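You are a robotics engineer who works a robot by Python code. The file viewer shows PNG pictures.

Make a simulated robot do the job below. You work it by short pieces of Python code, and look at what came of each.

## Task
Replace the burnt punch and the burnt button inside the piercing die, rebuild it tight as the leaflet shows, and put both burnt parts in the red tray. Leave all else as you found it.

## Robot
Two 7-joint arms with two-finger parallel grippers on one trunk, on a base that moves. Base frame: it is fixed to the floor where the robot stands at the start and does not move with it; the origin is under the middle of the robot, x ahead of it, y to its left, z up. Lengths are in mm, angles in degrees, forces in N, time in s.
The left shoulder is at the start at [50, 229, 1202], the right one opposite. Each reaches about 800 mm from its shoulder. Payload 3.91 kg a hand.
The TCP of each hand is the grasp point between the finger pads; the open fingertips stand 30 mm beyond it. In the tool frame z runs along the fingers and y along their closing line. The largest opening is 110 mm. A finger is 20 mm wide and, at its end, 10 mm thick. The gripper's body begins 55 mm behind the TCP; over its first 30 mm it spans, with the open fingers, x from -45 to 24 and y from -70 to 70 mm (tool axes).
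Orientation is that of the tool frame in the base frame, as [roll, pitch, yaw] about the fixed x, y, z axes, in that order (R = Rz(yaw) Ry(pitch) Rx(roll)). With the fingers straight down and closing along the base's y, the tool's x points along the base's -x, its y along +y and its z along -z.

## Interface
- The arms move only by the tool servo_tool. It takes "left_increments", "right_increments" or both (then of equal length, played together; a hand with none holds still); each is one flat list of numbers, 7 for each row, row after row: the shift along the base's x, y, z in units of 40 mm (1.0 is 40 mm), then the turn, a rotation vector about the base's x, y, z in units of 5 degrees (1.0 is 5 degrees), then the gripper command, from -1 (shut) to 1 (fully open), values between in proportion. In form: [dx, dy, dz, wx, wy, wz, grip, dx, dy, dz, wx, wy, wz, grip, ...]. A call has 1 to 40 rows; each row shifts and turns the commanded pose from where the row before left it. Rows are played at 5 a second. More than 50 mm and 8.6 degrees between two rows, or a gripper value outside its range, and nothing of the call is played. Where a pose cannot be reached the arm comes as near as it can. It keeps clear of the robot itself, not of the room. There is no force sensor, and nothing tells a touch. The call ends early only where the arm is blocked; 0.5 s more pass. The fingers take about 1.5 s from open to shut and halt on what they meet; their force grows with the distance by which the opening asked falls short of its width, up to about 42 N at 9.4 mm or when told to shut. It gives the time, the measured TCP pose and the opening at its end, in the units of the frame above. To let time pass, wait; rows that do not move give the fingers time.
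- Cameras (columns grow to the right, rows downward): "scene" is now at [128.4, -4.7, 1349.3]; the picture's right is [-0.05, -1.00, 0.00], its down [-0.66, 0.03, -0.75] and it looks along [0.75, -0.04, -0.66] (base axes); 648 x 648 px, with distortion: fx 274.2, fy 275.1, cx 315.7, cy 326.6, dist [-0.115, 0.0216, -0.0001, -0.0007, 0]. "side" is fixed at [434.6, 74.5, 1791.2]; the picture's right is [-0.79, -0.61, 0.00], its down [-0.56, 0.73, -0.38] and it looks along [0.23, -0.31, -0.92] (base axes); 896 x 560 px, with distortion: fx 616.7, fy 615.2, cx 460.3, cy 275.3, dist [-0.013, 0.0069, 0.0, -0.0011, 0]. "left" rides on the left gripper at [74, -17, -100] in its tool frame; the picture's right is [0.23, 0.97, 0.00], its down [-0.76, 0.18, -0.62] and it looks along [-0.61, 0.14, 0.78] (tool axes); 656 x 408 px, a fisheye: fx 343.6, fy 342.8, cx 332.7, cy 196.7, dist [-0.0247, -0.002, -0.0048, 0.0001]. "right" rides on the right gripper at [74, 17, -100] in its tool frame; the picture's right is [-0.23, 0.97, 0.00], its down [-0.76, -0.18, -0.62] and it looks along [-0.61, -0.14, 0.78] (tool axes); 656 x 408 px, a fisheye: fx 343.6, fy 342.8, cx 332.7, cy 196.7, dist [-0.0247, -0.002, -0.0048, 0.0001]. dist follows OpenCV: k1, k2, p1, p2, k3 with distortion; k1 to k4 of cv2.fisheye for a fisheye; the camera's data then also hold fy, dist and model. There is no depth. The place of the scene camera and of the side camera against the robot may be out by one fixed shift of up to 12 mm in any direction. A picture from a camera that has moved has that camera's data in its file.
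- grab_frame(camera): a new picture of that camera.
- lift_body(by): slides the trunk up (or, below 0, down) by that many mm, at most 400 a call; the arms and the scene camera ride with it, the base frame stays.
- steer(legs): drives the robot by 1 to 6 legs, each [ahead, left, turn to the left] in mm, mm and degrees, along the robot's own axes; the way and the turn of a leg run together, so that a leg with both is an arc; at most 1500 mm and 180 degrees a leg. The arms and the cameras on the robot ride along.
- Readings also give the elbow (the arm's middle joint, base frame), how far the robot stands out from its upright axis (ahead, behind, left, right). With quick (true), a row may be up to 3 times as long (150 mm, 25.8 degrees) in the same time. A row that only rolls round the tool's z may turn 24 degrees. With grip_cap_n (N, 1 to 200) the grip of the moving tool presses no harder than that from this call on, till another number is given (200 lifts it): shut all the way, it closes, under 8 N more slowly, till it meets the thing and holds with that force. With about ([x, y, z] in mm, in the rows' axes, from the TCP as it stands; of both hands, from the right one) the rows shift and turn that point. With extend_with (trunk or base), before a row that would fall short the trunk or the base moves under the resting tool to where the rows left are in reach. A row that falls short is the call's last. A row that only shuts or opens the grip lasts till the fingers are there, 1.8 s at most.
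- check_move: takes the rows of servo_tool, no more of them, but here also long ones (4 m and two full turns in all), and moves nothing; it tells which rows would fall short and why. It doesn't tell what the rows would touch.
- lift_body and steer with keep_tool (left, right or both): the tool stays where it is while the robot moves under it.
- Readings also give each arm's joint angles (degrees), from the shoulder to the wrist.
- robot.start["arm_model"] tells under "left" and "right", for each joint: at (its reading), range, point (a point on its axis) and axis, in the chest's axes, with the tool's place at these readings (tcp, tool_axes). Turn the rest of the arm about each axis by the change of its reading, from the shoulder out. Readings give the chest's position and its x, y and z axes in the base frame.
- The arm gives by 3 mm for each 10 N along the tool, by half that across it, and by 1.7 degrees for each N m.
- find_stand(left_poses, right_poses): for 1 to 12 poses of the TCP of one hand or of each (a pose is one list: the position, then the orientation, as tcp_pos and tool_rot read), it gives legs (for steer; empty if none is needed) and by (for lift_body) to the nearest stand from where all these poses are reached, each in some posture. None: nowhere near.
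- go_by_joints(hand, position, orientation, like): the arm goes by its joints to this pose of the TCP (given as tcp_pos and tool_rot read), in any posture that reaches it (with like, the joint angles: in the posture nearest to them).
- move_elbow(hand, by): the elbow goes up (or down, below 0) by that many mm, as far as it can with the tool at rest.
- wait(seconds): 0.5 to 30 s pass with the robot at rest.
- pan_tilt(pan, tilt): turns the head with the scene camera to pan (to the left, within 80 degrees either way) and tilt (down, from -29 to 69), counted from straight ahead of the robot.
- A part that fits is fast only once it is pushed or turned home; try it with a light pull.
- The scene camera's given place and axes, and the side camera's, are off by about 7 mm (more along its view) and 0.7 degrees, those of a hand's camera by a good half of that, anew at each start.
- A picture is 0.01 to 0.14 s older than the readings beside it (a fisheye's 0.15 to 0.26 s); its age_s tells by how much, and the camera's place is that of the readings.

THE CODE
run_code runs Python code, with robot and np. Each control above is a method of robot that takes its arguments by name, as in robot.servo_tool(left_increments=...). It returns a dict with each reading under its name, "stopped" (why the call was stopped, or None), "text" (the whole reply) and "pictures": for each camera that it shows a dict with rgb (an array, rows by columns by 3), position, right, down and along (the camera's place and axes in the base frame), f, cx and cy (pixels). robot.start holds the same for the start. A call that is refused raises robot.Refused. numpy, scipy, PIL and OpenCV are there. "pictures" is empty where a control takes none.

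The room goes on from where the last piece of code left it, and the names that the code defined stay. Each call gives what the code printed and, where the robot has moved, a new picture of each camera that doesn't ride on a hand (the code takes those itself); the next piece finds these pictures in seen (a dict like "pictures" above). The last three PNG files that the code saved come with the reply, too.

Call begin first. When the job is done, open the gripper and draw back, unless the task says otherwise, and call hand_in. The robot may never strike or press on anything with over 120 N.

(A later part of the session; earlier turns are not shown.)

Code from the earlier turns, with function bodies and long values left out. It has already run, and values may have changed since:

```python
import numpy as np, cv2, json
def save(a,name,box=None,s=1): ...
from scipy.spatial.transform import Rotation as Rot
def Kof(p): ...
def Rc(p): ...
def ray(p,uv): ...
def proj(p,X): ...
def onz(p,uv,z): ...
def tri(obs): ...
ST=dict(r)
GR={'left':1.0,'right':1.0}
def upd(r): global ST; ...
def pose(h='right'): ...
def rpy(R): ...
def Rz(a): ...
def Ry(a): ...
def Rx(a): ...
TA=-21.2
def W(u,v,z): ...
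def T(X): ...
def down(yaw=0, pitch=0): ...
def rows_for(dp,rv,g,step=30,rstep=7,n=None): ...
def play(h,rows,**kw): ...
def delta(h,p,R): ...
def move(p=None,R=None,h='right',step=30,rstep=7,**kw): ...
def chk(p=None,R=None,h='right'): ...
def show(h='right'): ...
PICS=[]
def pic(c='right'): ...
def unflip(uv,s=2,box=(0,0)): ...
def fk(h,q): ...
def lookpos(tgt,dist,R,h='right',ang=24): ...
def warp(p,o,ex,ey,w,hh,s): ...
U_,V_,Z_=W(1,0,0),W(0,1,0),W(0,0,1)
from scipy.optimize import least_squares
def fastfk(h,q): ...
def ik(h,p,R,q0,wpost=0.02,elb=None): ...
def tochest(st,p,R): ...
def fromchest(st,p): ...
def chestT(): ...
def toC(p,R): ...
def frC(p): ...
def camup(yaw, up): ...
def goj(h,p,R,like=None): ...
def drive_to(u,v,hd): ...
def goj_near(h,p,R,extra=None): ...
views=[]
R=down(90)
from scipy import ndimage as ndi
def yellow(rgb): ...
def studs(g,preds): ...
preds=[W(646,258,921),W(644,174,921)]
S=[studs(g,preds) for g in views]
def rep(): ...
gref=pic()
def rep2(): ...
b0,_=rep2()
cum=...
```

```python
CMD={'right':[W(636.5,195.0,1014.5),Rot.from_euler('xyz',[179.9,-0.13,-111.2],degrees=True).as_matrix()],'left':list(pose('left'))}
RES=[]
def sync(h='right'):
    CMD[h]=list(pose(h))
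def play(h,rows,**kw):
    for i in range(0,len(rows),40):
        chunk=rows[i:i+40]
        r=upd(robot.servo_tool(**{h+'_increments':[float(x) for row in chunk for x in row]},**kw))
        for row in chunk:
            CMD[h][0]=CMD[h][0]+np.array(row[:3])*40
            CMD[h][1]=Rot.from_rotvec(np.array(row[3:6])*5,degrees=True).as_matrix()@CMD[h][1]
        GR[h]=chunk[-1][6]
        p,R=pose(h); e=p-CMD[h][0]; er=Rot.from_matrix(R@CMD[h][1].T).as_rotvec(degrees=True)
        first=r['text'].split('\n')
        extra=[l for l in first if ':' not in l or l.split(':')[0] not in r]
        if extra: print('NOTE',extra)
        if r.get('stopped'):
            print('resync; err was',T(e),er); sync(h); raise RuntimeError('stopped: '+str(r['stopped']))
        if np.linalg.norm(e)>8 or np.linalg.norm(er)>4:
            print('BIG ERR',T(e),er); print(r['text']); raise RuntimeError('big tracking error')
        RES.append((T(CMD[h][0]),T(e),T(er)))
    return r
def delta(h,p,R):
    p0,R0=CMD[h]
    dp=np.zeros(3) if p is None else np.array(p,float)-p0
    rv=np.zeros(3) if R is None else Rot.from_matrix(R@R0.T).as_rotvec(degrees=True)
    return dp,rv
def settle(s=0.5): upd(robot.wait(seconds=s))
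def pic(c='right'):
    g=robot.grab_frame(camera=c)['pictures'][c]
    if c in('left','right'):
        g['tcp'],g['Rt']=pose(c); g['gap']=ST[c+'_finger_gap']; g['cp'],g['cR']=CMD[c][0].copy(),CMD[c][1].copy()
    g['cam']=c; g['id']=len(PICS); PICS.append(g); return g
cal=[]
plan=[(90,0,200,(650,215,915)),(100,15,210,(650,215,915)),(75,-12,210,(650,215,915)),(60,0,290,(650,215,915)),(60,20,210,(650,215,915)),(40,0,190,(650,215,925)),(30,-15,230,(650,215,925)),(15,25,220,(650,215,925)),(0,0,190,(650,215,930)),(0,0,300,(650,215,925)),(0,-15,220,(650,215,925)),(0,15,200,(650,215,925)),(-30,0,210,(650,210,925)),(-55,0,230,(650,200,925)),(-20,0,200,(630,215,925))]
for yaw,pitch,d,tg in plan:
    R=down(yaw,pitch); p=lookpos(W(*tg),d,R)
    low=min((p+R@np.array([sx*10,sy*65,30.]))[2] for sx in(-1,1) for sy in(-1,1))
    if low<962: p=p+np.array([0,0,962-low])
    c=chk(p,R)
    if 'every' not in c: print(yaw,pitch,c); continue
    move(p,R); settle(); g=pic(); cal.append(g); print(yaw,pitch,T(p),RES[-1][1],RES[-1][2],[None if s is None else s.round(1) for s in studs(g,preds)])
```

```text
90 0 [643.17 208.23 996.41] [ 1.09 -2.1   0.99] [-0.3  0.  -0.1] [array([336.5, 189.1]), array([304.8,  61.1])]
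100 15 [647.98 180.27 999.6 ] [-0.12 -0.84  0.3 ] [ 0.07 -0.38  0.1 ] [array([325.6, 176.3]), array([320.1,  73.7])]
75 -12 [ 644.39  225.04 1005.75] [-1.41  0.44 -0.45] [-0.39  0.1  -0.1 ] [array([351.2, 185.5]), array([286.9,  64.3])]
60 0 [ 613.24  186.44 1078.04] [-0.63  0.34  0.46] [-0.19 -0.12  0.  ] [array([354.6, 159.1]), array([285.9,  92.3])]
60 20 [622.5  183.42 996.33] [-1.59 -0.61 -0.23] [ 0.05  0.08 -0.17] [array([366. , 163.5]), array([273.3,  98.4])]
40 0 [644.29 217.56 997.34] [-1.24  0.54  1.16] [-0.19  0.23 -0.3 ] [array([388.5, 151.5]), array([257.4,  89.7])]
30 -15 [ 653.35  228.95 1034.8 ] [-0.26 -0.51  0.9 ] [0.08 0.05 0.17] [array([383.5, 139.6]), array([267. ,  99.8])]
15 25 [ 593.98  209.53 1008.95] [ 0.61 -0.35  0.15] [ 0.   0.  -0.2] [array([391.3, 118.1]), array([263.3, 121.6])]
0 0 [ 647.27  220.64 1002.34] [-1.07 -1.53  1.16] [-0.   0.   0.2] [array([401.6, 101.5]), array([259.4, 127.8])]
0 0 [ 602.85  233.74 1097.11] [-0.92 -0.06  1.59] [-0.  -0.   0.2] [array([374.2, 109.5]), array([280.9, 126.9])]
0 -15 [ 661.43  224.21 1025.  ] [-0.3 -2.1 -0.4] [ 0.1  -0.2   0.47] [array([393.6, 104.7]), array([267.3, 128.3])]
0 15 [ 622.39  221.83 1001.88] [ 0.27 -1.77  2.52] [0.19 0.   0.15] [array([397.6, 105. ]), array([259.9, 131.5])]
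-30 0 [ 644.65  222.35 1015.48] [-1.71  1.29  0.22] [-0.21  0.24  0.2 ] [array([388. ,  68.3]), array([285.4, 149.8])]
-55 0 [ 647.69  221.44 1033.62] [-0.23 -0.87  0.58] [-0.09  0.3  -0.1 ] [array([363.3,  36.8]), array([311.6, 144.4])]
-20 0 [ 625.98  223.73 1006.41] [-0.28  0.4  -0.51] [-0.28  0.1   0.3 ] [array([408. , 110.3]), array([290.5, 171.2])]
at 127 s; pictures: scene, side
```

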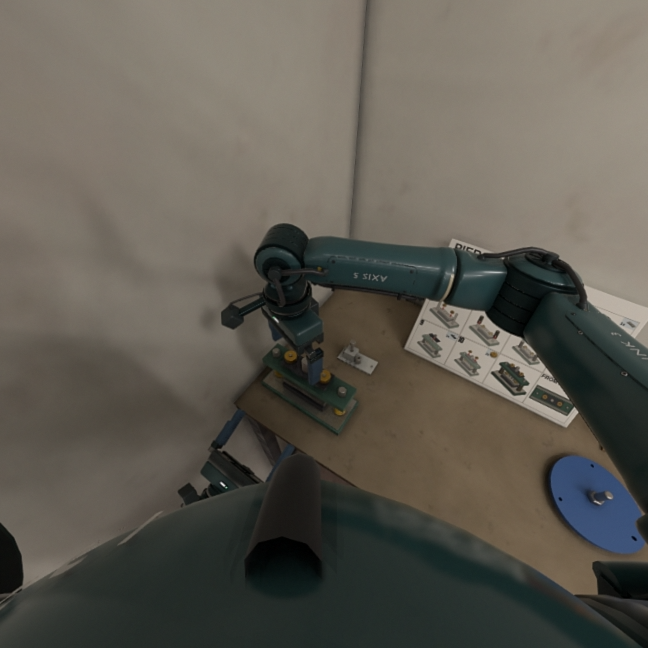

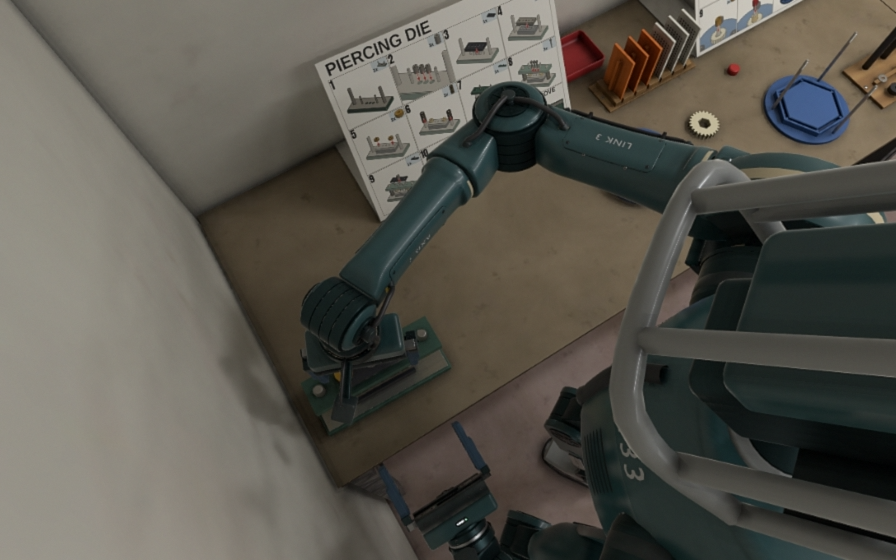

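```python
def mount(gs):
    ts=[g['Rt'].T@(g['position']-g['tcp']) for g in gs]
    Rs=Rot.from_matrix([g['Rt'].T@Rc(g).T for g in gs])
    return np.mean(ts,0),Rs.mean().as_matrix(),np.std(ts,0),np.degrees((Rs*Rs.mean().inv()).magnitude()).max()
t0,R0m,sd_,mx=mount(cal); print(t0,sd_,mx); print(np.round(R0m,4).tolist())
MNT={'right':[t0,R0m]}
def blend(g,a=0.5,ar=None):
    ar=a if ar is None else ar
    p=g['cp']+(g['tcp']-g['cp'])*a
    R=Rot.from_rotvec(Rot.from_matrix(g['Rt']@g['cR'].T).as_rotvec()*ar).as_matrix()@g['cR']
    return p,R
def camat(g,p,R,m):
    c=dict(g); M=R@m[1]; c['position']=p+R@m[0]; c['right'],c['down'],c['along']=M.T; c['tp'],c['tR']=p,R; return c
SS=[studs(g,preds) for g in cal]
for a,ar in [(0,0),(0.5,0.5),(1,1),(0,1),(0.5,1),(1,0)]:
    def f(x):
        m=[t0+x[:3],Rot.from_rotvec(x[3:6],degrees=True).as_matrix()@R0m]; e=[]
        for g,s in zip(cal,SS):
            c=camat(g,*blend(g,a,ar),m)
            for k in range(2): e.append(proj(c,x[6+3*k:9+3*k])-s[k])
        return np.r_[np.concatenate(e),x[:3]/4,x[3:6]/0.4]
    s=least_squares(f,np.r_[np.zeros(6),preds[0],preds[1]])
    cov=np.linalg.inv(s.jac.T@s.jac)
    print(a,ar,'rms',np.sqrt(np.mean(s.fun[:-6]**2)).round(2),s.x[:6],T(s.x[6:9]),T(s.x[9:12]))
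print(np.sqrt(np.diag(cov)))
```

```text
[  74.21   16.45 -100.47] [0.96 0.77 0.96] 0.227145186211394
[[-0.2275, -0.7618, -0.6066], [0.9738, -0.178, -0.1418], [0.0, -0.6229, 0.7823]]
0 0 rms 0.92 [-1.49  0.1   0.89 -0.35  0.26 -0.23] [652.33 259.22 927.1 ] [650.27 177.37 927.37]
0.5 0.5 rms 0.75 [-1.66  0.44  0.46 -0.4   0.32  0.03] [652.29 258.95 927.09] [649.95 176.87 927.26]
1 1 rms 1.13 [-1.01  1.   -1.74 -0.44  0.37  0.28] [652.29 259.13 927.1 ] [649.66 176.05 927.16]
0 1 rms 0.89 [-1.45  0.26  0.76 -0.34  0.3  -0.3 ] [652.12 259.35 926.5 ] [650.33 177.27 926.85]
0.5 1 rms 0.68 [-1.71  0.51  0.55 -0.39  0.34 -0.01] [652.18 258.98 926.77] [649.98 176.85 927.  ]
1 0 rms 1.32 [-0.71  0.91 -2.41 -0.46  0.31  0.35] [652.51 259.18 927.78] [649.61 176.01 927.74]
[1.31 0.85 2.47 0.24 0.22 0.35 0.45 0.58 0.77 0.33 0.48 0.71]
at 127 s; pictures: none, as the robot has not moved
```

```python
tn=np.array([74,17,-100.])
def blend3(g,w=(1/3,1/3),wr=(0.5,0.5)):
    Rcam=Rc(g).T@R0m.T; pc=g['position']-Rcam@tn
    p=g['cp']+(g['tcp']-g['cp'])*w[0]+(pc-g['cp'])*w[1]
    rv=Rot.from_matrix(g['Rt']@g['cR'].T).as_rotvec()*wr[0]+Rot.from_matrix(Rcam@g['cR'].T).as_rotvec()*wr[1]
    return p,Rot.from_rotvec(rv).as_matrix()@g['cR']
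def fitcal(w,wr):
    def f(x):
        m=[tn+x[:3],Rot.from_rotvec(x[3:6],degrees=True).as_matrix()@R0m]; e=[]
        for g,s in zip(cal,SS):
            c=camat(g,*blend3(g,w,wr),m)
            for k in range(2): e.append(proj(c,x[6+3*k:9+3*k])-s[k])
        return np.r_[np.concatenate(e),x[:3]/4*.6,x[3:6]/0.4*.6]
    s=least_squares(f,np.r_[np.zeros(6),preds[0],preds[1]])
    print(w,wr,'rms',np.sqrt(np.mean(s.fun[:-6]**2)).round(2),s.x[:6],T(s.x[6:9]),T(s.x[9:12])); return s
for w in [(0,0),(1,0),(0,1),(.5,.5),(.33,.33),(.25,.25),(0,.5)]:
    for wr in [(1,0),(0,1),(.5,.5)]: fitcal(w,wr)
for g in cal[:6]:
    Rcam=Rc(g).T@R0m.T; pc=g['position']-Rcam@tn
    print(T(g['tcp']-g['cp']),T(pc-g['cp']),Rot.from_matrix(g['Rt']@g['cR'].T).as_rotvec(degrees=True),Rot.from_matrix(Rcam@g['cR'].T).as_rotvec(degrees=True))
```

```text
(0, 0) (1, 0) rms 0.88 [-1.75 -0.71  0.72 -0.34  0.41 -0.54] [651.93 259.24 926.41] [650.46 177.42 926.88]
(0, 0) (0, 1) rms 0.88 [-1.67 -1.02  0.47 -0.44  0.36 -0.49] [652.05 259.18 926.73] [650.47 177.37 927.2 ]
(0, 0) (0.5, 0.5) rms 0.88 [-1.71 -0.87  0.61 -0.39  0.39 -0.51] [651.99 259.21 926.57] [650.46 177.4  927.04]
(1, 0) (1, 0) rms 1.12 [-0.98  0.36 -2.82 -0.65  0.41  0.66] [652.63 259.18 927.27] [649.44 176.   927.18]
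(1, 0) (0, 1) rms 1.16 [-0.74  0.08 -3.4  -0.75  0.35  0.71] [652.76 259.21 927.62] [649.46 175.89 927.52]
(1, 0) (0.5, 0.5) rms 1.14 [-0.86  0.22 -3.09 -0.7   0.38  0.68] [652.7  259.19 927.45] [649.45 175.95 927.35]
(0, 1) (1, 0) rms 0.77 [ 1.22 -0.26 -7.26 -0.61  0.27  0.01] [652.33 259.06 929.02] [649.95 174.39 929.2 ]
(0, 1) (0, 1) rms 0.78 [ 1.34 -0.56 -7.56 -0.71  0.22  0.07] [652.46 259.02 929.34] [649.95 174.33 929.52]
(0, 1) (0.5, 0.5) rms 0.77 [ 1.28 -0.41 -7.4  -0.66  0.25  0.04] [652.39 259.03 929.18] [649.95 174.36 929.36]
(0.5, 0.5) (1, 0) rms 0.81 [-0.16  0.01 -4.42 -0.62  0.34  0.33] [652.47 258.97 928.12] [649.68 175.3  928.18]
(0.5, 0.5) (0, 1) rms 0.84 [ 0.01 -0.29 -4.86 -0.72  0.29  0.39] [652.59 258.96 928.45] [649.69 175.22 928.51]
(0.5, 0.5) (0.5, 0.5) rms 0.82 [-0.08 -0.14 -4.63 -0.67  0.32  0.36] [652.53 258.96 928.28] [649.69 175.27 928.34]
(0.33, 0.33) (1, 0) rms 0.61 [-1.06 -0.33 -1.88 -0.52  0.37  0.04] [652.26 258.87 927.51] [649.94 176.17 927.72]
(0.33, 0.33) (0, 1) rms 0.64 [-0.92 -0.63 -2.26 -0.62  0.32  0.09] [652.39 258.84 927.83] [649.95 176.1  928.05]
(0.33, 0.33) (0.5, 0.5) rms 0.62 [-1.   -0.48 -2.06 -0.57  0.35  0.06] [652.33 258.85 927.67] [649.94 176.13 927.88]
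(0.25, 0.25) (1, 0) rms 0.59 [-1.36 -0.46 -0.96 -0.48  0.38 -0.1 ] [652.18 258.89 927.23] [650.06 176.52 927.51]
(0.25, 0.25) (0, 1) rms 0.61 [-1.23 -0.76 -1.31 -0.58  0.34 -0.05] [652.3  258.86 927.55] [650.07 176.46 927.83]
(0.25, 0.25) (0.5, 0.5) rms 0.59 [-1.3  -0.61 -1.12 -0.53  0.36 -0.08] [652.24 258.87 927.39] [650.07 176.49 927.67]
(0, 0.5) (1, 0) rms 0.62 [-0.58 -0.56 -2.61 -0.47  0.35 -0.26] [652.12 258.99 927.69] [650.2  176.03 928.03]
(0, 0.5) (0, 1) rms 0.62 [-0.48 -0.87 -2.89 -0.57  0.3  -0.21] [652.24 258.94 928.01] [650.2  175.97 928.35]
(0, 0.5) (0.5, 0.5) rms 0.61 [-0.53 -0.72 -2.73 -0.52  0.32 -0.23] [652.18 258.96 927.85] [650.2  176.   928.19]
[ 0.64 -2.06  0.89] [ 0.   -2.54  1.01] [-0.15  0.17  0.1 ] [-0.16  0.14  0.03]
[-0.16 -0.75  0.1 ] [-0.37 -1.56  0.91] [-0.15 -0.27  0.02] [-0.28 -0.17  0.  ]
[-1.36  0.03 -0.25] [-1.32 -1.57  0.37] [-0.22  0.04 -0.08] [-0.23  0.07 -0.19]
[-0.72  0.3   0.16] [-0.69  0.08 -0.1 ] [-0.2   0.09  0.1 ] [-0.21  0.04  0.02]
[-1.89 -0.94  0.07] [-1.08 -1.41  0.48] [-0.14  0.02 -0.13] [-0.12  0.08 -0.09]
[-1.24  0.54  0.96] [-0.15 -0.6   0.29] [-0.06  0.19 -0.2 ] [-0.07  0.2  -0.14]
at 127 s; pictures: none, as the robot has not moved
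```

```python
s=fitcal((.27,.27),(.7,.3))
MNT['right']=[tn+s.x[:3],Rot.from_rotvec(s.x[3:6],degrees=True).as_matrix()@R0m]
def cc(g):
    if g['cam']!='right': return g
    return camat(g,*blend3(g,(.27,.27),(.7,.3)),MNT['right'])
def grid(im,x0,y0,dx,dy,s,step=10,col=(255,255,0)):
    im=im.copy(); H,Wd=im.shape[:2]; ov=im.copy()
    for k in range(-200,200):
        x=(k*step-x0)*dx*s+Wd/2
        if 0<=x<Wd: cv2.line(ov,(int(x),0),(int(x),H),col,1)
        y=(k*step-y0)*dy*s+H/2
        if 0<=y<H: cv2.line(ov,(0,int(y)),(Wd,int(y)),col,1)
    im=cv2.addWeighted(im,0.8,ov,0.2,0)
    for k in range(-200,200):
        x=(k*step-x0)*dx*s+Wd/2
        if 0<=x<Wd: cv2.putText(im,str(k*step),(int(x)-12,12),0,0.4,col,1)
        y=(k*step-y0)*dy*s+H/2
        if 0<=y<H: cv2.putText(im,str(k*step),(0,int(y)+4),0,0.4,col,1)
    return im
def bright(im,gam=0.7): return (255*(im/255.)**gam).astype(np.uint8)
def top(g,u,v,z,w=120,h=120,s=6,step=10,gam=0.7):
    return grid(bright(warp(g,W(u,v,z),-V_,-U_,w,h,s),gam),v,u,-1,-1,s,step)
def front(g,u,v,z,w=120,h=120,s=6,step=10,gam=0.7):
    return grid(bright(warp(g,W(u,v,z),-V_,-Z_,w,h,s),gam),v,z,-1,-1,s,step)
move(W(640,120,1050),down(0)); settle()
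gl=pic('left'); gL0=gl
save(front(gl,651,218,875,250,170,6),'a.png')
save(top(cc(cal[9]),651,218,897,250,130,6),'b.png')
save(top(cc(cal[3]),651,218,897,250,130,6),'c.png')
```

```text
(0.27, 0.27) (0.7, 0.3) rms 0.59 [-1.26 -0.52 -1.27 -0.52  0.37 -0.05] [652.24 258.87 927.39] [650.04 176.42 927.66]
at 129 s; pictures: scene, side, a.png, b.png, c.png
```

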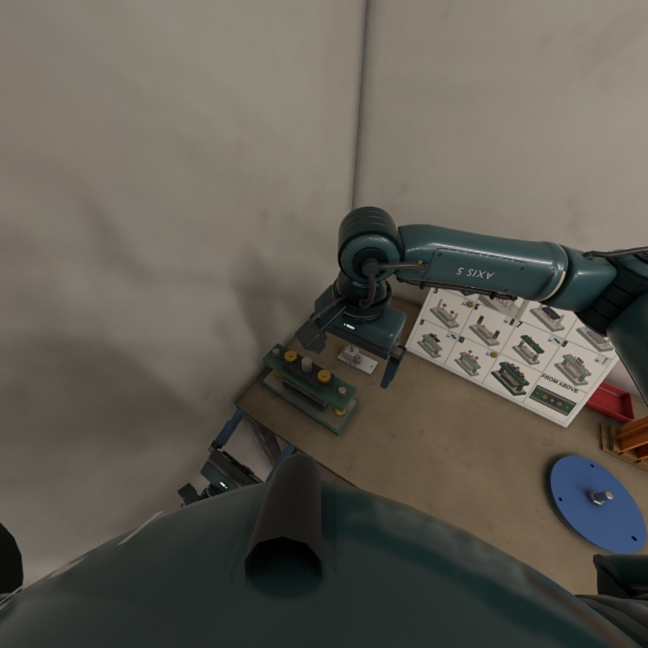

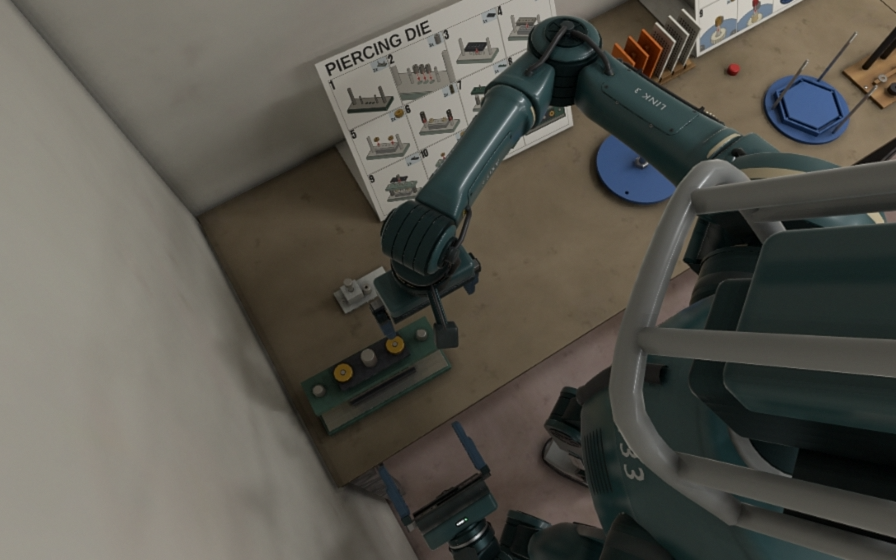

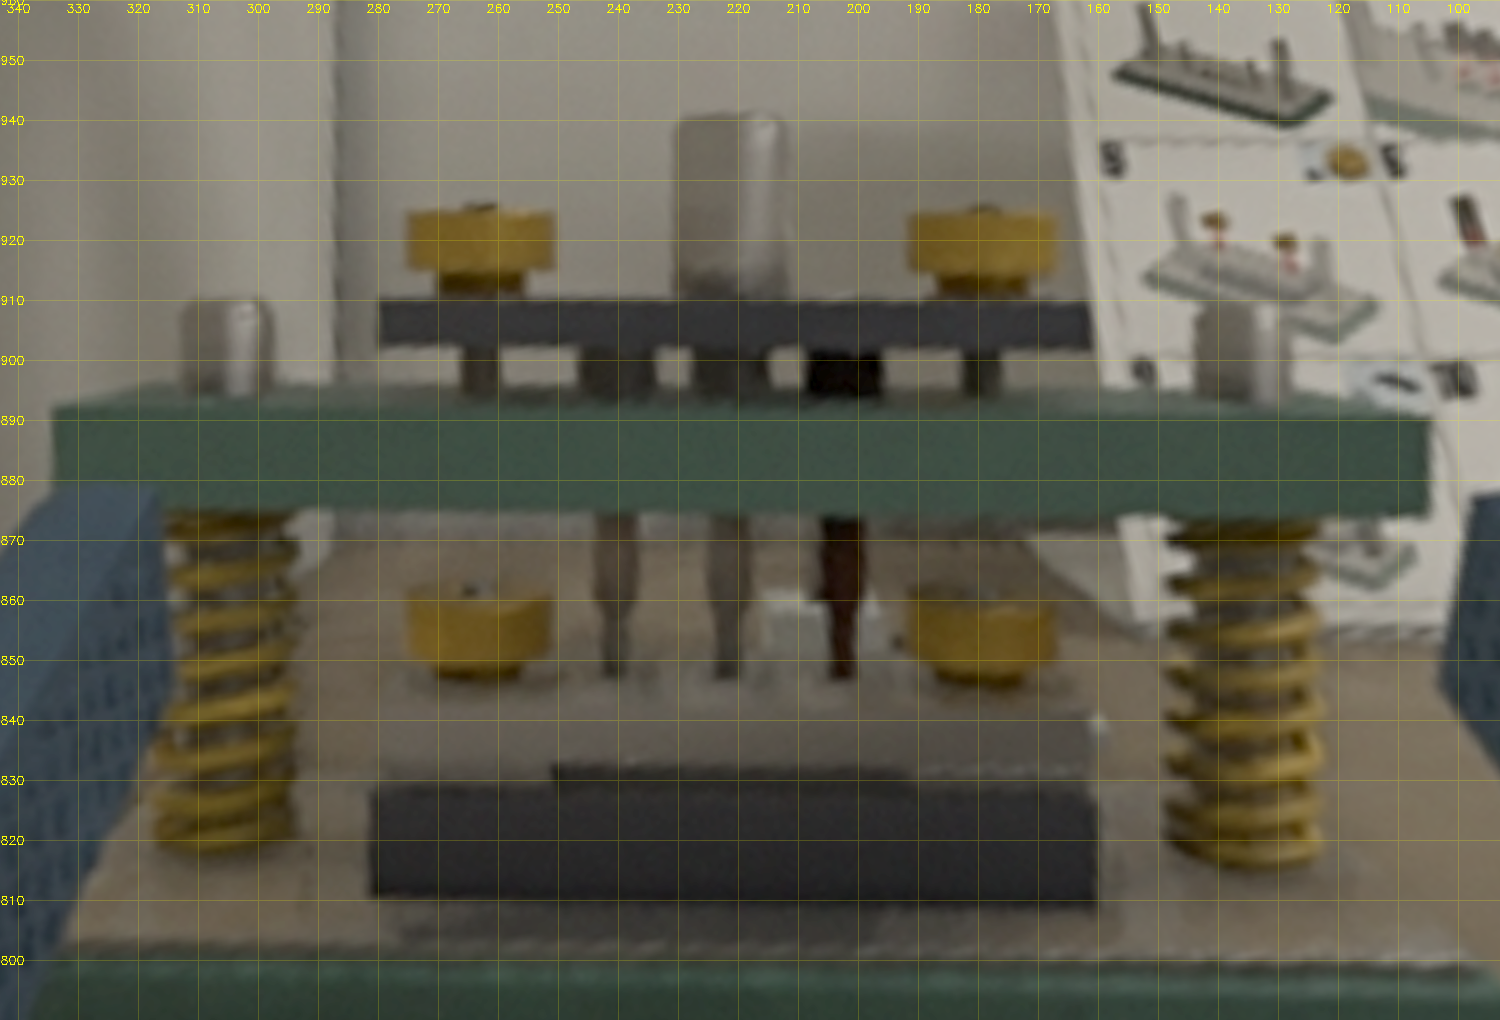

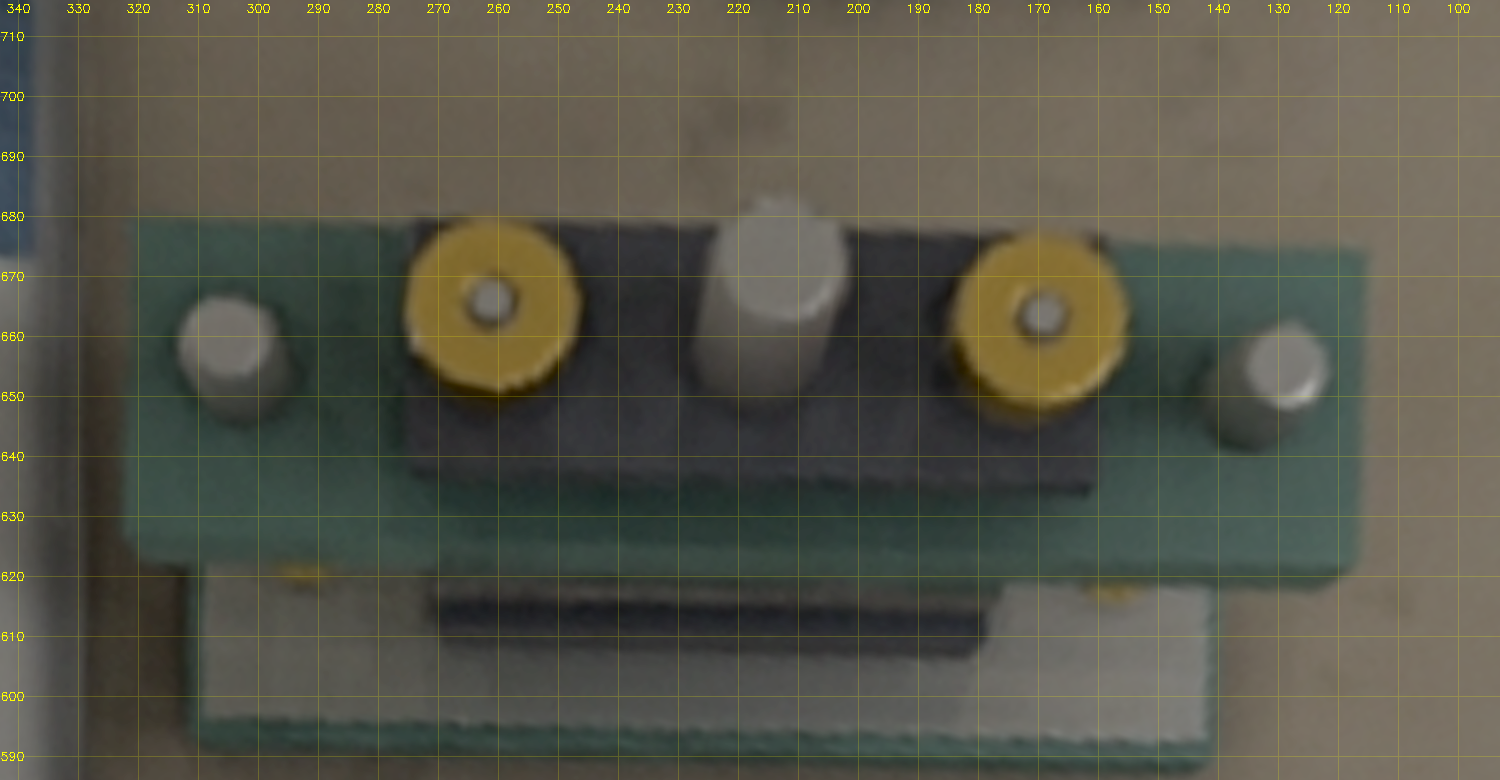

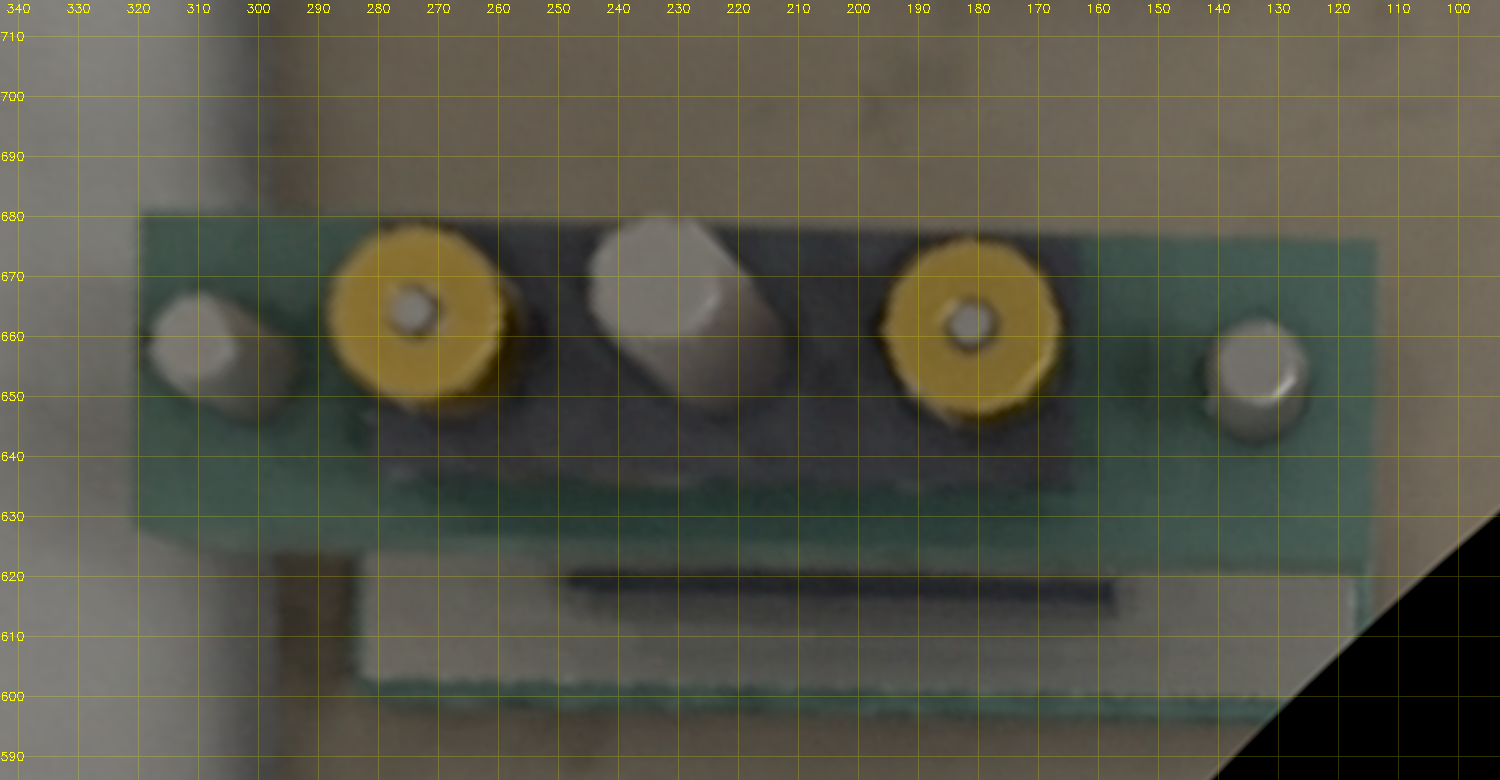

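```python
def gcmd(gap): return float(np.clip(gap/55-1,-1,1))
def grip(gap,h='right',cap=None,n=2):
    kw={} if cap is None else dict(grip_cap_n=cap)
    play(h,[[0,0,0,0,0,0,gcmd(gap)]]*n,**kw); return ST[h+'_finger_gap']
def toolcam(g):
    return camat(g,np.zeros(3),np.eye(3),MNT[g['cam']])
def crop(g,X,half=60,s=6,marks=(),gam=0.7,flip=True):
    uv=proj(g,X); x0,y0=int(uv[0]-half),int(uv[1]-half)
    im=cv2.warpAffine(g['rgb'],np.array([[s,0,(-x0+.5)*s-.5],[0,s,(-y0+.5)*s-.5]],float),(2*half*s,2*half*s),flags=cv2.INTER_CUBIC)
    im=bright(im,gam).copy()
    for m in marks:
        q=(proj(g,np.array(m).reshape(-1,3))-[x0,y0]+.5)*s-.5
        if len(q)==1: cv2.drawMarker(im,(int(round(q[0,0])),int(round(q[0,1]))),(255,0,0),cv2.MARKER_CROSS,12,1)
        else: cv2.polylines(im,[np.round(q*16).astype(np.int32)],False,(255,0,0),1,cv2.LINE_AA,4)
    return im[::-1,::-1].copy() if flip else im
move(W(700,-20,930),down(20)); 
FG=[];ims=[]
for gap in (60,30,0):
    print(grip(gap)); settle(); g=pic(); FG.append(g); G=g['gap']/2
    marks=[[(10,sy*G,-20),(10,sy*G,30),(-10,sy*G,30),(-10,sy*G,-20)] for sy in(-1,1)]+[[(10,sy*G,30),(10,sy*(G+10),30),(10,sy*(G+10),0)] for sy in(-1,1)]
    ims.append(crop(toolcam(g),np.array([0,0,5.]),120,5,marks))
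for i in range(3): save(ims[i],'abc'[i]+'.png')
```

```text
60.5
30.0
0.0
at 136 s; pictures: scene, side, a.png, b.png, c.png
```

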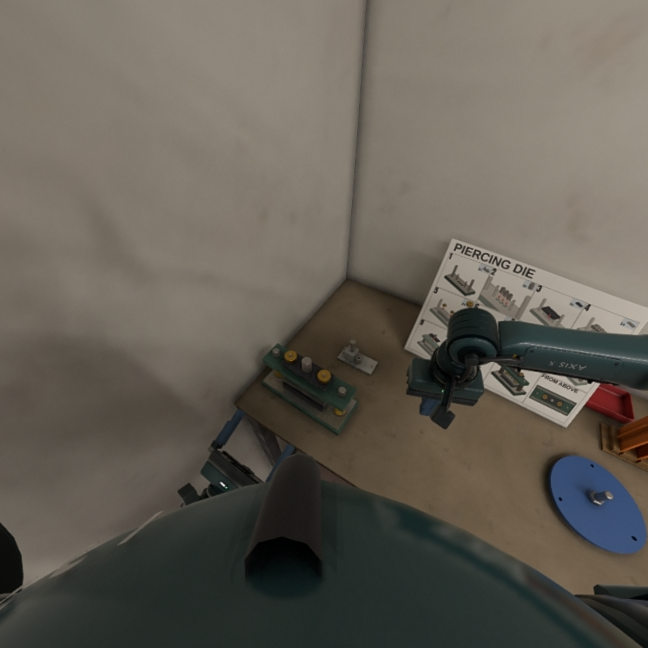

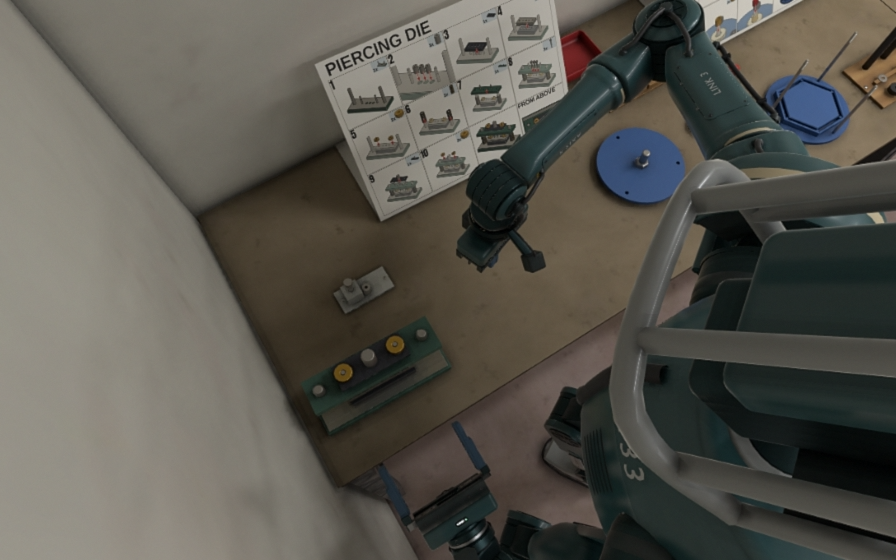

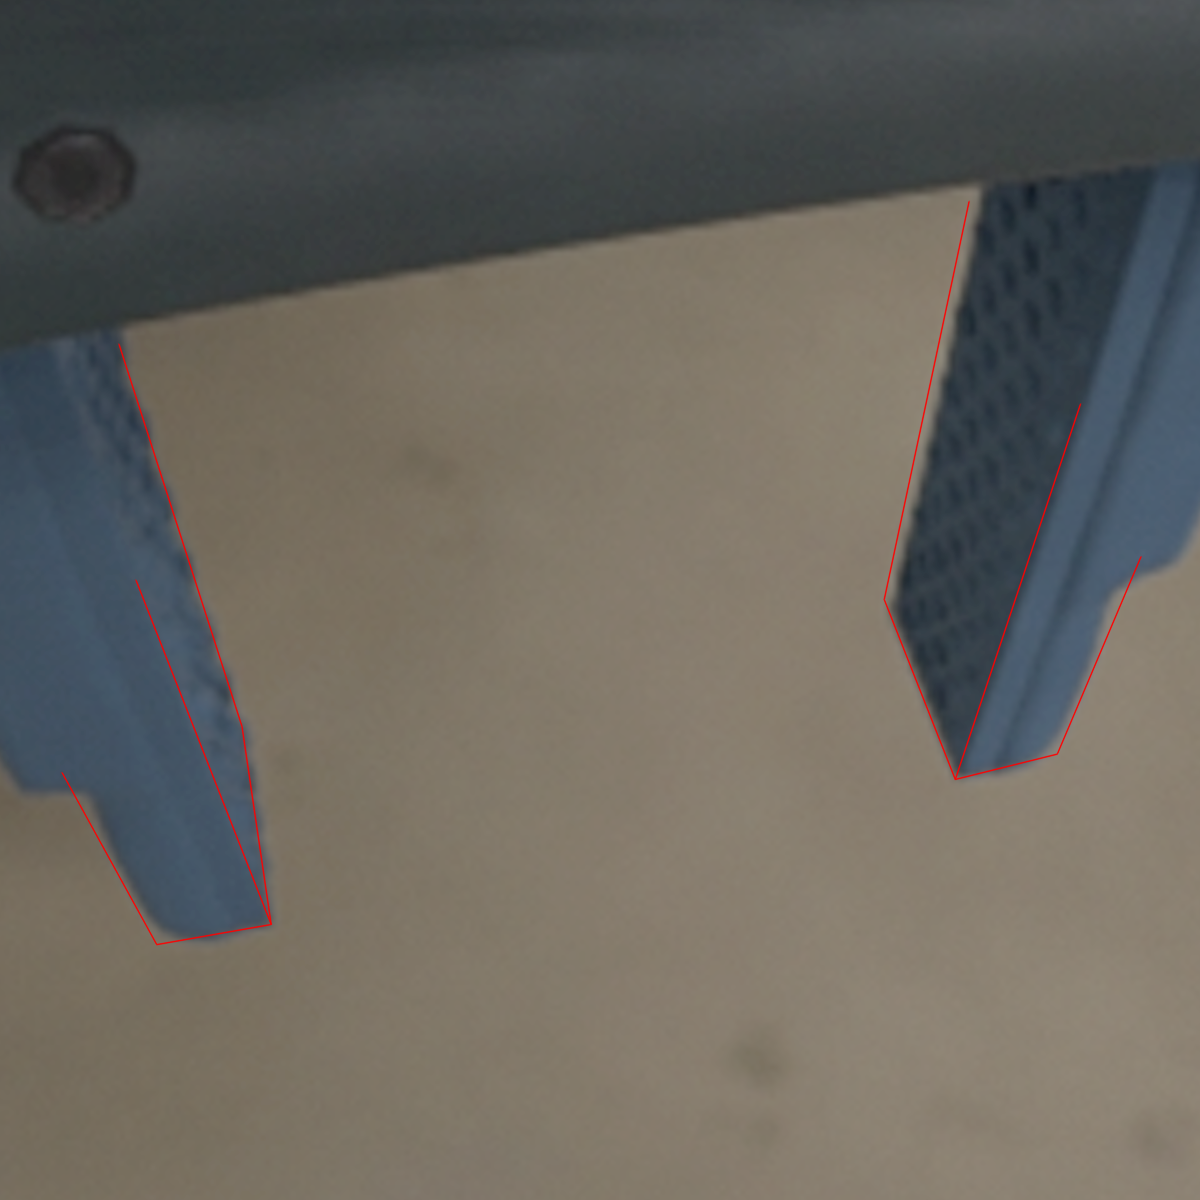

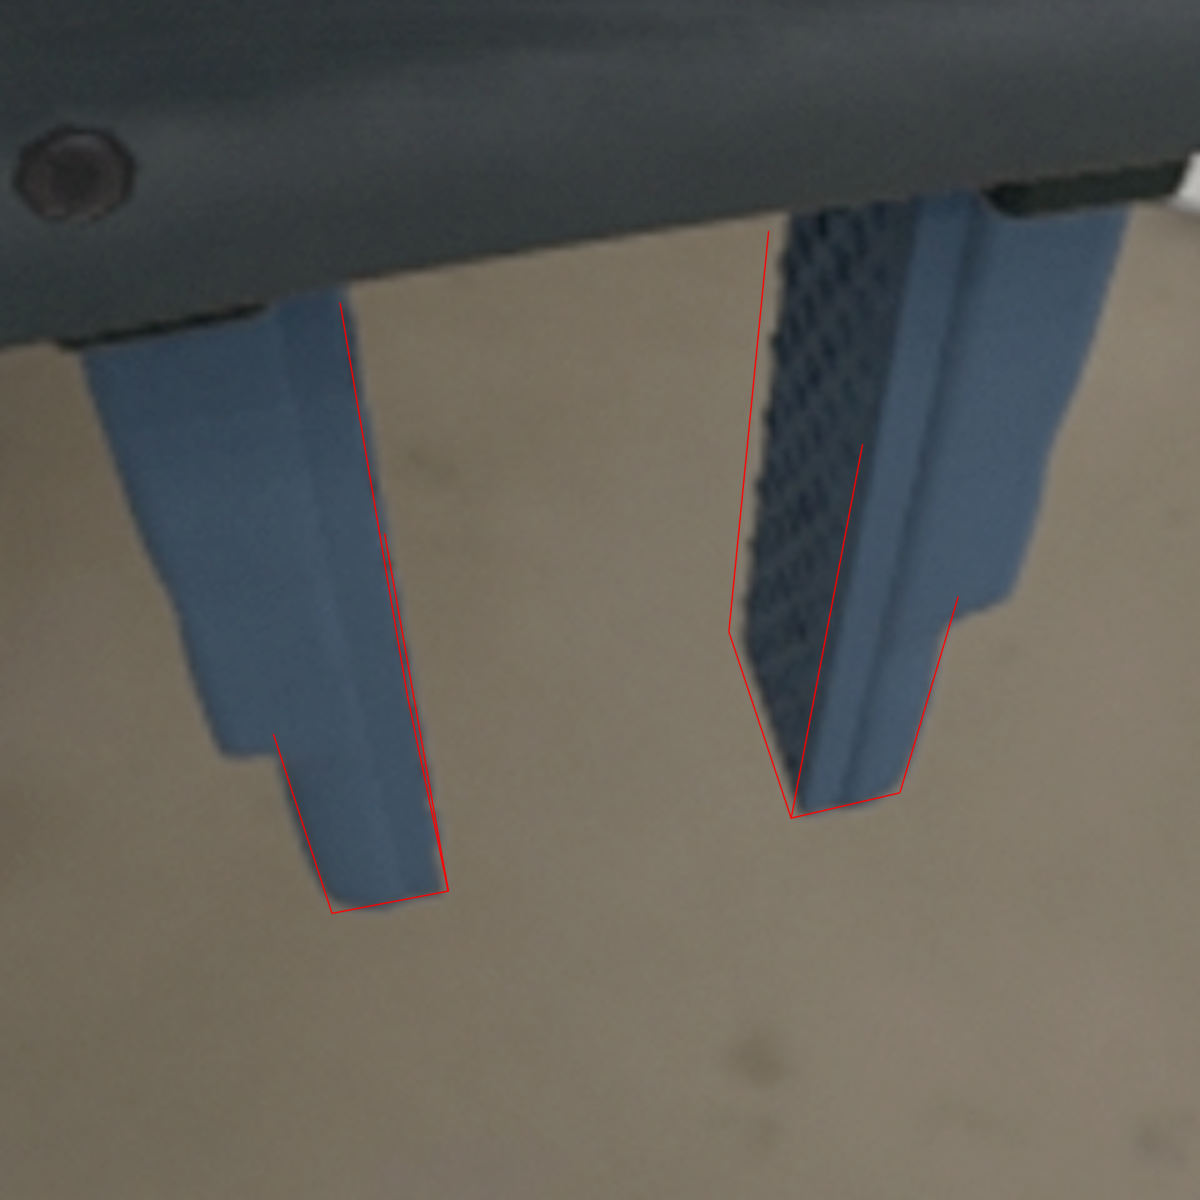

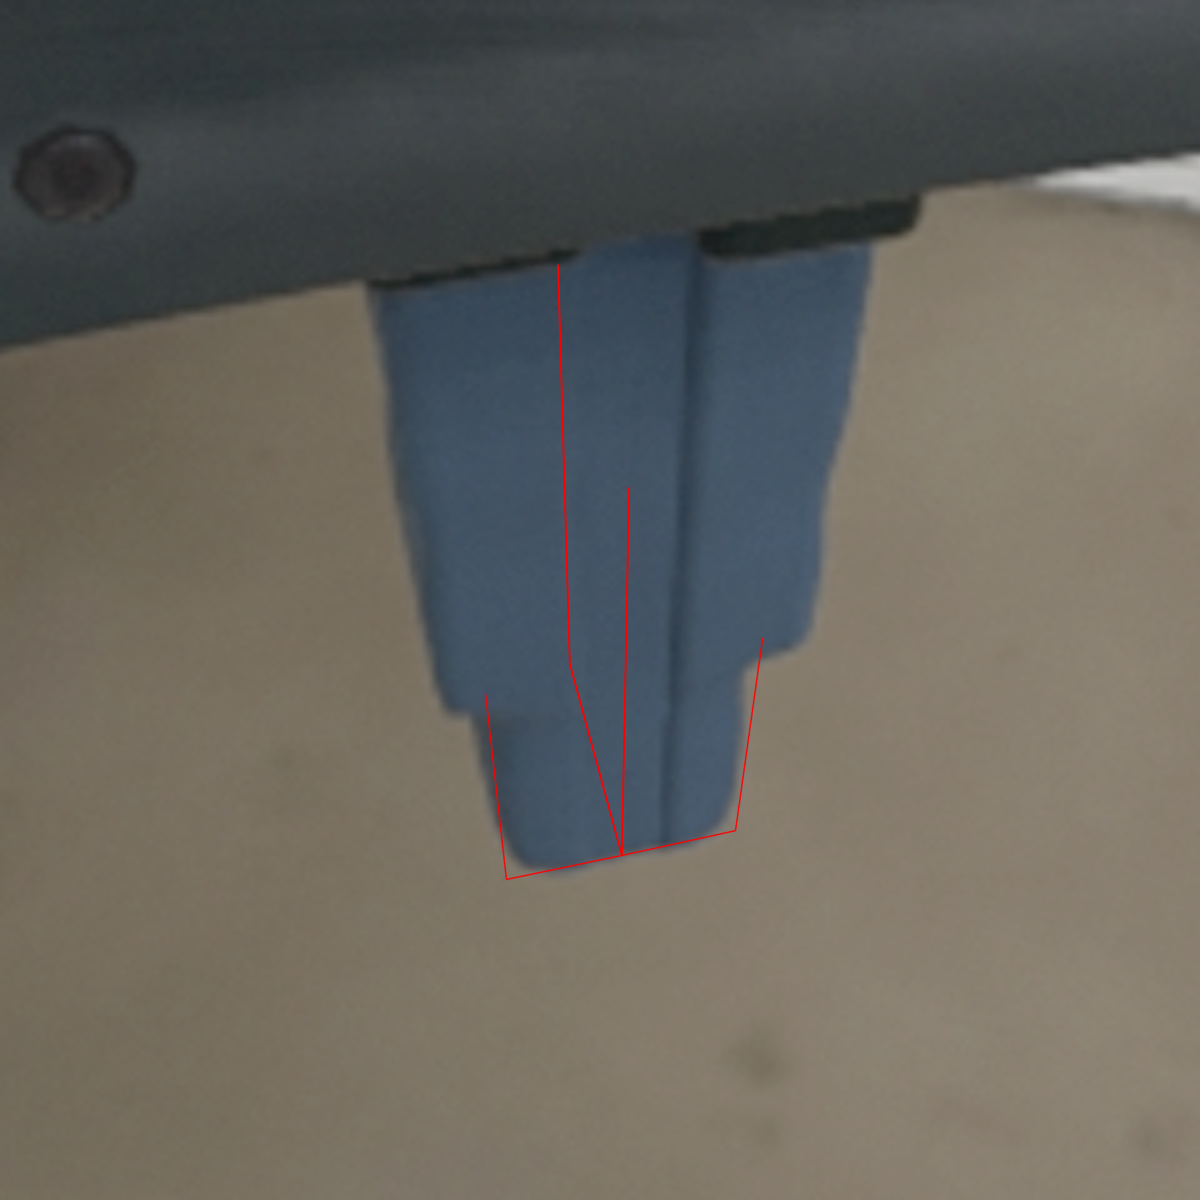

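```python
# primitives: ('box',origin,R,(lo),(hi),use)  ('cyl',origin,R,r,z0,z1,use) ; use: string of edge sets to measure
def Box(o,R,sx,sy,z0,z1,use='tbv'): return dict(k='box',o=np.array(o,float),R=R,lo=np.array([-sx/2,-sy/2,z0]),hi=np.array([sx/2,sy/2,z1]),use=use)
def Cyl(o,R,r,z0,z1,use='tbv'): return dict(k='cyl',o=np.array(o,float),R=R,r=r,z0=z0,z1=z1,use=use)
def psamples(pr,cam):
    P=[];D=[]
    if pr['k']=='box':
        lo,hi=pr['lo'],pr['hi']; t=(np.arange(24)+.5)/24; t2=(np.arange(10)+.5)/10; t3=(np.arange(4)+1)/5
        for ch,z in (('t',hi[2]),('b',lo[2])):
            if ch not in pr['use']: continue
            for x in (lo[0],hi[0]): P.append(np.c_[np.full(24,x),lo[1]+t*(hi[1]-lo[1]),np.full(24,z)]); D.append(np.tile([0,1.,0],(24,1)))
            for y in (lo[1],hi[1]): P.append(np.c_[lo[0]+t2*(hi[0]-lo[0]),np.full(10,y),np.full(10,z)]); D.append(np.tile([1.,0,0],(10,1)))
        if 'v' in pr['use']:
            for x in (lo[0],hi[0]):
                for y in (lo[1],hi[1]): P.append(np.c_[np.full(4,x),np.full(4,y),lo[2]+t3*(hi[2]-lo[2])]); D.append(np.tile([0,0,1.],(4,1)))
    else:
        r=pr['r']; n=24; a=np.arange(n)*2*np.pi/n
        for ch,z in (('t',pr['z1']),('b',pr['z0'])):
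            if ch in pr['use']: P.append(np.c_[r*np.cos(a),r*np.sin(a),np.full(n,z)]); D.append(np.c_[-np.sin(a),np.cos(a),np.zeros(n)])
        if 'v' in pr['use']:
            c=pr['R'].T@(cam['position']-pr['o']); a0=np.arctan2(c[1],c[0]); da=np.arccos(min(1,r/np.hypot(c[0],c[1]))); t=(np.arange(8)+1)/9
            for aa in (a0-da,a0+da): P.append(np.c_[np.full(8,r*np.cos(aa)),np.full(8,r*np.sin(aa)),pr['z0']+t*(pr['z1']-pr['z0'])]); D.append(np.tile([0,0,1.],(8,1)))
    if not P: return np.zeros((0,3)),np.zeros((0,3))
    return np.vstack(P)@pr['R'].T+pr['o'],np.vstack(D)@pr['R'].T
def hits(pr,c,X,grow=-0.15):
    o=pr['R'].T@(c-pr['o']); d=(X-c)@pr['R']; d=np.where(abs(d)<1e-9,1e-9,d)
    if pr['k']=='box':
        t1=(pr['lo']-grow-o)/d; t2=(pr['hi']+grow-o)/d
        tn_=np.minimum(t1,t2).max(1); tf=np.maximum(t1,t2).min(1)
    else:
        t1=(pr['z0']-grow-o[2])/d[:,2]; t2=(pr['z1']+grow-o[2])/d[:,2]
        a=d[:,0]**2+d[:,1]**2; b=o[0]*d[:,0]+o[1]*d[:,1]; cc_=o[0]**2+o[1]**2-(pr['r']+grow)**2; disc=b*b-a*cc_
        sq=np.sqrt(np.maximum(disc,0)); tn_=np.maximum(np.minimum(t1,t2),(-b-sq)/a); tf=np.where(disc>0,np.minimum(np.maximum(t1,t2),(-b+sq)/a),-1e9)
    return (tn_<tf)&(tn_<1)&(tf>0)
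def gripprims(p,R,gap):
    G=gap/2; out=[Box(p+R@[-10,0,0],R,72,156,-130,-53,'')]
    for sy in(-1,1):
        out.append(Box(p+R@[0,sy*(G+5),0],R,22,12,-55,31,'')); out.append(Box(p+R@[0,sy*(G+8),0],R,23,18,-55,5,''))
    return out
def allsamples(prims,cam):
    S=[psamples(p,cam) for p in prims]
    return np.vstack([s[0] for s in S]),np.vstack([s[1] for s in S]),np.concatenate([np.full(len(s[0]),i) for i,s in enumerate(S)])
def visible(prims,cam,X,own,occ=()):
    v=np.ones(len(X),bool); c=np.array(cam['position'])
    for p in prims: v&=~hits(p,c,X)
    for p in occ: v&=~hits(p,c,X,0.3)
    return v
def limg(g):
    if 'L' not in g: g['L']=cv2.GaussianBlur(np.sqrt(g['rgb'].astype(np.float32)+4)*16,(0,0),0.6)
    return g['L']
def measure(cam,X,D,rng=3.,thr=2.5):
    L=limg(cam); uv=proj(cam,X); t=proj(cam,X+D*0.3)-uv; t/=np.linalg.norm(t,axis=1)[:,None]+1e-12; n=np.c_[-t[:,1],t[:,0]]
    ss=np.arange(-rng-.75,rng+.76,.25); prof=0
    for k in(-1,0,1):
        q=(uv[:,None]+n[:,None]*ss[None,:,None]+t[:,None]*k).astype(np.float32)
        prof=prof+cv2.remap(L,q[...,0],q[...,1],cv2.INTER_CUBIC,borderMode=cv2.BORDER_REPLICATE)/3
    gr=np.linalg.norm(prof[:,4:]-prof[:,:-4],axis=2); s2=ss[2:-2]
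    pk=np.zeros_like(gr); m=(gr[:,1:-1]>=gr[:,:-2])&(gr[:,1:-1]>=gr[:,2:]); pk[:,1:-1]=np.where(m,gr[:,1:-1],0)
    j=np.argmax(pk*np.exp(-0.5*(s2/rng)**2),1); j=np.clip(j,1,gr.shape[1]-2); i=np.arange(len(X))
    a,b,c=gr[i,j-1],gr[i,j],gr[i,j+1]; off=s2[j]+0.25*np.clip(0.5*(a-c)/(a-2*b+c-1e-9),-1,1)
    H,Wd=L.shape[:2]; ok=(pk[i,j]>thr)&(uv[:,0]>4)&(uv[:,0]<Wd-5)&(uv[:,1]>4)&(uv[:,1]<H-5)
    return uv+n*off[:,None],n,ok,np.minimum(1,b/10)
def occl(c): return gripprims(c['tp'],c['tR'],c['gap']) if 'tp' in c else []
def fitmodel(build,x0,prior,rngs=(4,2.5,1.5),verbose=True,fs=0.4,sparse=None):
    # build(x)->list of (cam,prims); prior(x)->residual vector
    x=np.array(x0,float)
    for rng in rngs:
        M=[]
        for cam,prims in build(x):
            X,D,own=allsamples(prims,cam); v=np.where(visible(prims,cam,X,own,occl(cam)+cam.get('occ',[])))[0]
            if len(v)==0: M.append((v,np.zeros((0,2)),np.zeros((0,2)),np.zeros(0))); continue
            q,n,ok,w=measure(cam,X[v],D[v],rng); M.append((v[ok],q[ok],n[ok],w[ok]))
        def f(x,raw=False):
            e=[]
            for (cam,prims),(v,q,n,w) in zip(build(x),M):
                if len(v)==0: continue
                X,_,_=allsamples(prims,cam); r=((proj(cam,X[v])-q)*n).sum(1)
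                if raw: e.append(r); continue
                sc_=max(fs,rng/4); e.append(w*np.sign(r)*sc_*np.sqrt(np.log1p((r/sc_)**2))/0.6)
            return np.concatenate(e+([] if raw else [prior(x)]))
        s=least_squares(f,x,max_nfev=12,diff_step=None,jac=lambda x:numjac(f,x)); x=s.x
    r=f(x,True)
    if verbose: print('n',len(r),'med|r|',np.median(abs(r)).round(2))
    fitmodel.sd=np.sqrt(np.diag(np.linalg.pinv(s.jac.T@s.jac))); fitmodel.n=len(r); fitmodel.med=np.median(abs(r))
    return x
def numjac(f,x,h=1e-3):
    f0=f(x); J=np.empty((len(f0),len(x)))
    for i in range(len(x)):
        y=x.copy(); y[i]+=h; J[:,i]=(f(y)-f0)/h
    return J
def overlay(cam,prims,X0,half=100,s=5,gam=0.7,flip=None,dense=True):
    X,D,own=allsamples(prims,cam); v=visible(prims,cam,X,own,occl(cam))
    uv=proj(cam,X0); x0,y0=int(uv[0]-half),int(uv[1]-half)
    im=crop(cam,X0,half,s,(),gam,False)
    if v.any():
        for q in (proj(cam,X[v])-[x0,y0]+.5)*s-.5: cv2.circle(im,(int(round(q[0])),int(round(q[1]))),1,(255,0,0),-1)
    if flip is None: flip=cam['cam']=='right'
    return im[::-1,::-1].copy() if flip else im
DP=dict(u=651.1,v=217.7,psi=-1.3,zt=802.,bw=80.,bl=208.,zb=821.,gw=75.,gl=203.,tw=52.,tl=207.,zt0=879.5,zt1=896.,cw=38.,cl=111.,zc0=904.,zc1=912.,sp=41.5,nr=12.7,zn0=916.5,zn1=926.5,pp=84.,pr=7.8,zp=912.,shr=9.7,zs=943.,dw=44.,dl=111.,zd=837.,zst=848.)
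def dieframe(d): return W(d['u'],d['v'],0),Rz(TA+d['psi'])
def diemodel(d,parts='base post die strip lnut spring top cap unut'):
    o,R=dieframe(d); P=[]; at=lambda y:o+R@[0,y,0]
    if 'base' in parts: P+=[Box(o,R,d['bw'],d['bl'],d['zt'],d['zb']-.5,'b'),Box(o,R,d['gw'],d['gl'],d['zb']-1,d['zb'],'t')]
    for s in(-1,1):
        if 'post' in parts: P.append(Cyl(at(s*d['pp']),R,d['pr'],d['zt1'] if 'top' in parts else 879 if 'spring' in parts else d['zb'],d['zp']-1,'v'))
        if 'spring' in parts: P.append(Cyl(at(s*d['pp']),R,13,d['zb'],d['zt0'],''))
        if 'unut' in parts: P+=[Cyl(at(s*d['sp']),R,d['nr'],d['zn0'],d['zn1'])]
        if 'lnut' in parts: P+=[Cyl(at(s*d['sp']),R,d['nr'],d['zst']+4,d['zst']+14)]
    if 'die' in parts: P.append(Box(o,R,d['dw'],d['dl'],d['zb'],d['zd'],'bv' if 'strip' in parts else 'tbv'))
    if 'strip' in parts: P.append(Box(o,R,d['dw'],d['dl'],d['zd'],d['zst'],'' if 'top' in parts else 't'))
    if 'top' in parts: P.append(Box(o,R,d['tw'],d['tl'],d['zt0'],d['zt1']))
    if 'cap' in parts: P+=[Box(o,R,d['cw'],d['cl'],d['zc0'],d['zc1']),Cyl(o,R,d['shr'],d['zc1'],d['zs']-1,'v')]
    return P
save(overlay(cc(cal[3]),diemodel(DP),W(651,218,890),140,4),'a.png')
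save(overlay(gL0,diemodel(DP),W(651,218,870),140,4),'b.png')
```

```text
at 136 s; pictures: a.png, b.png
```

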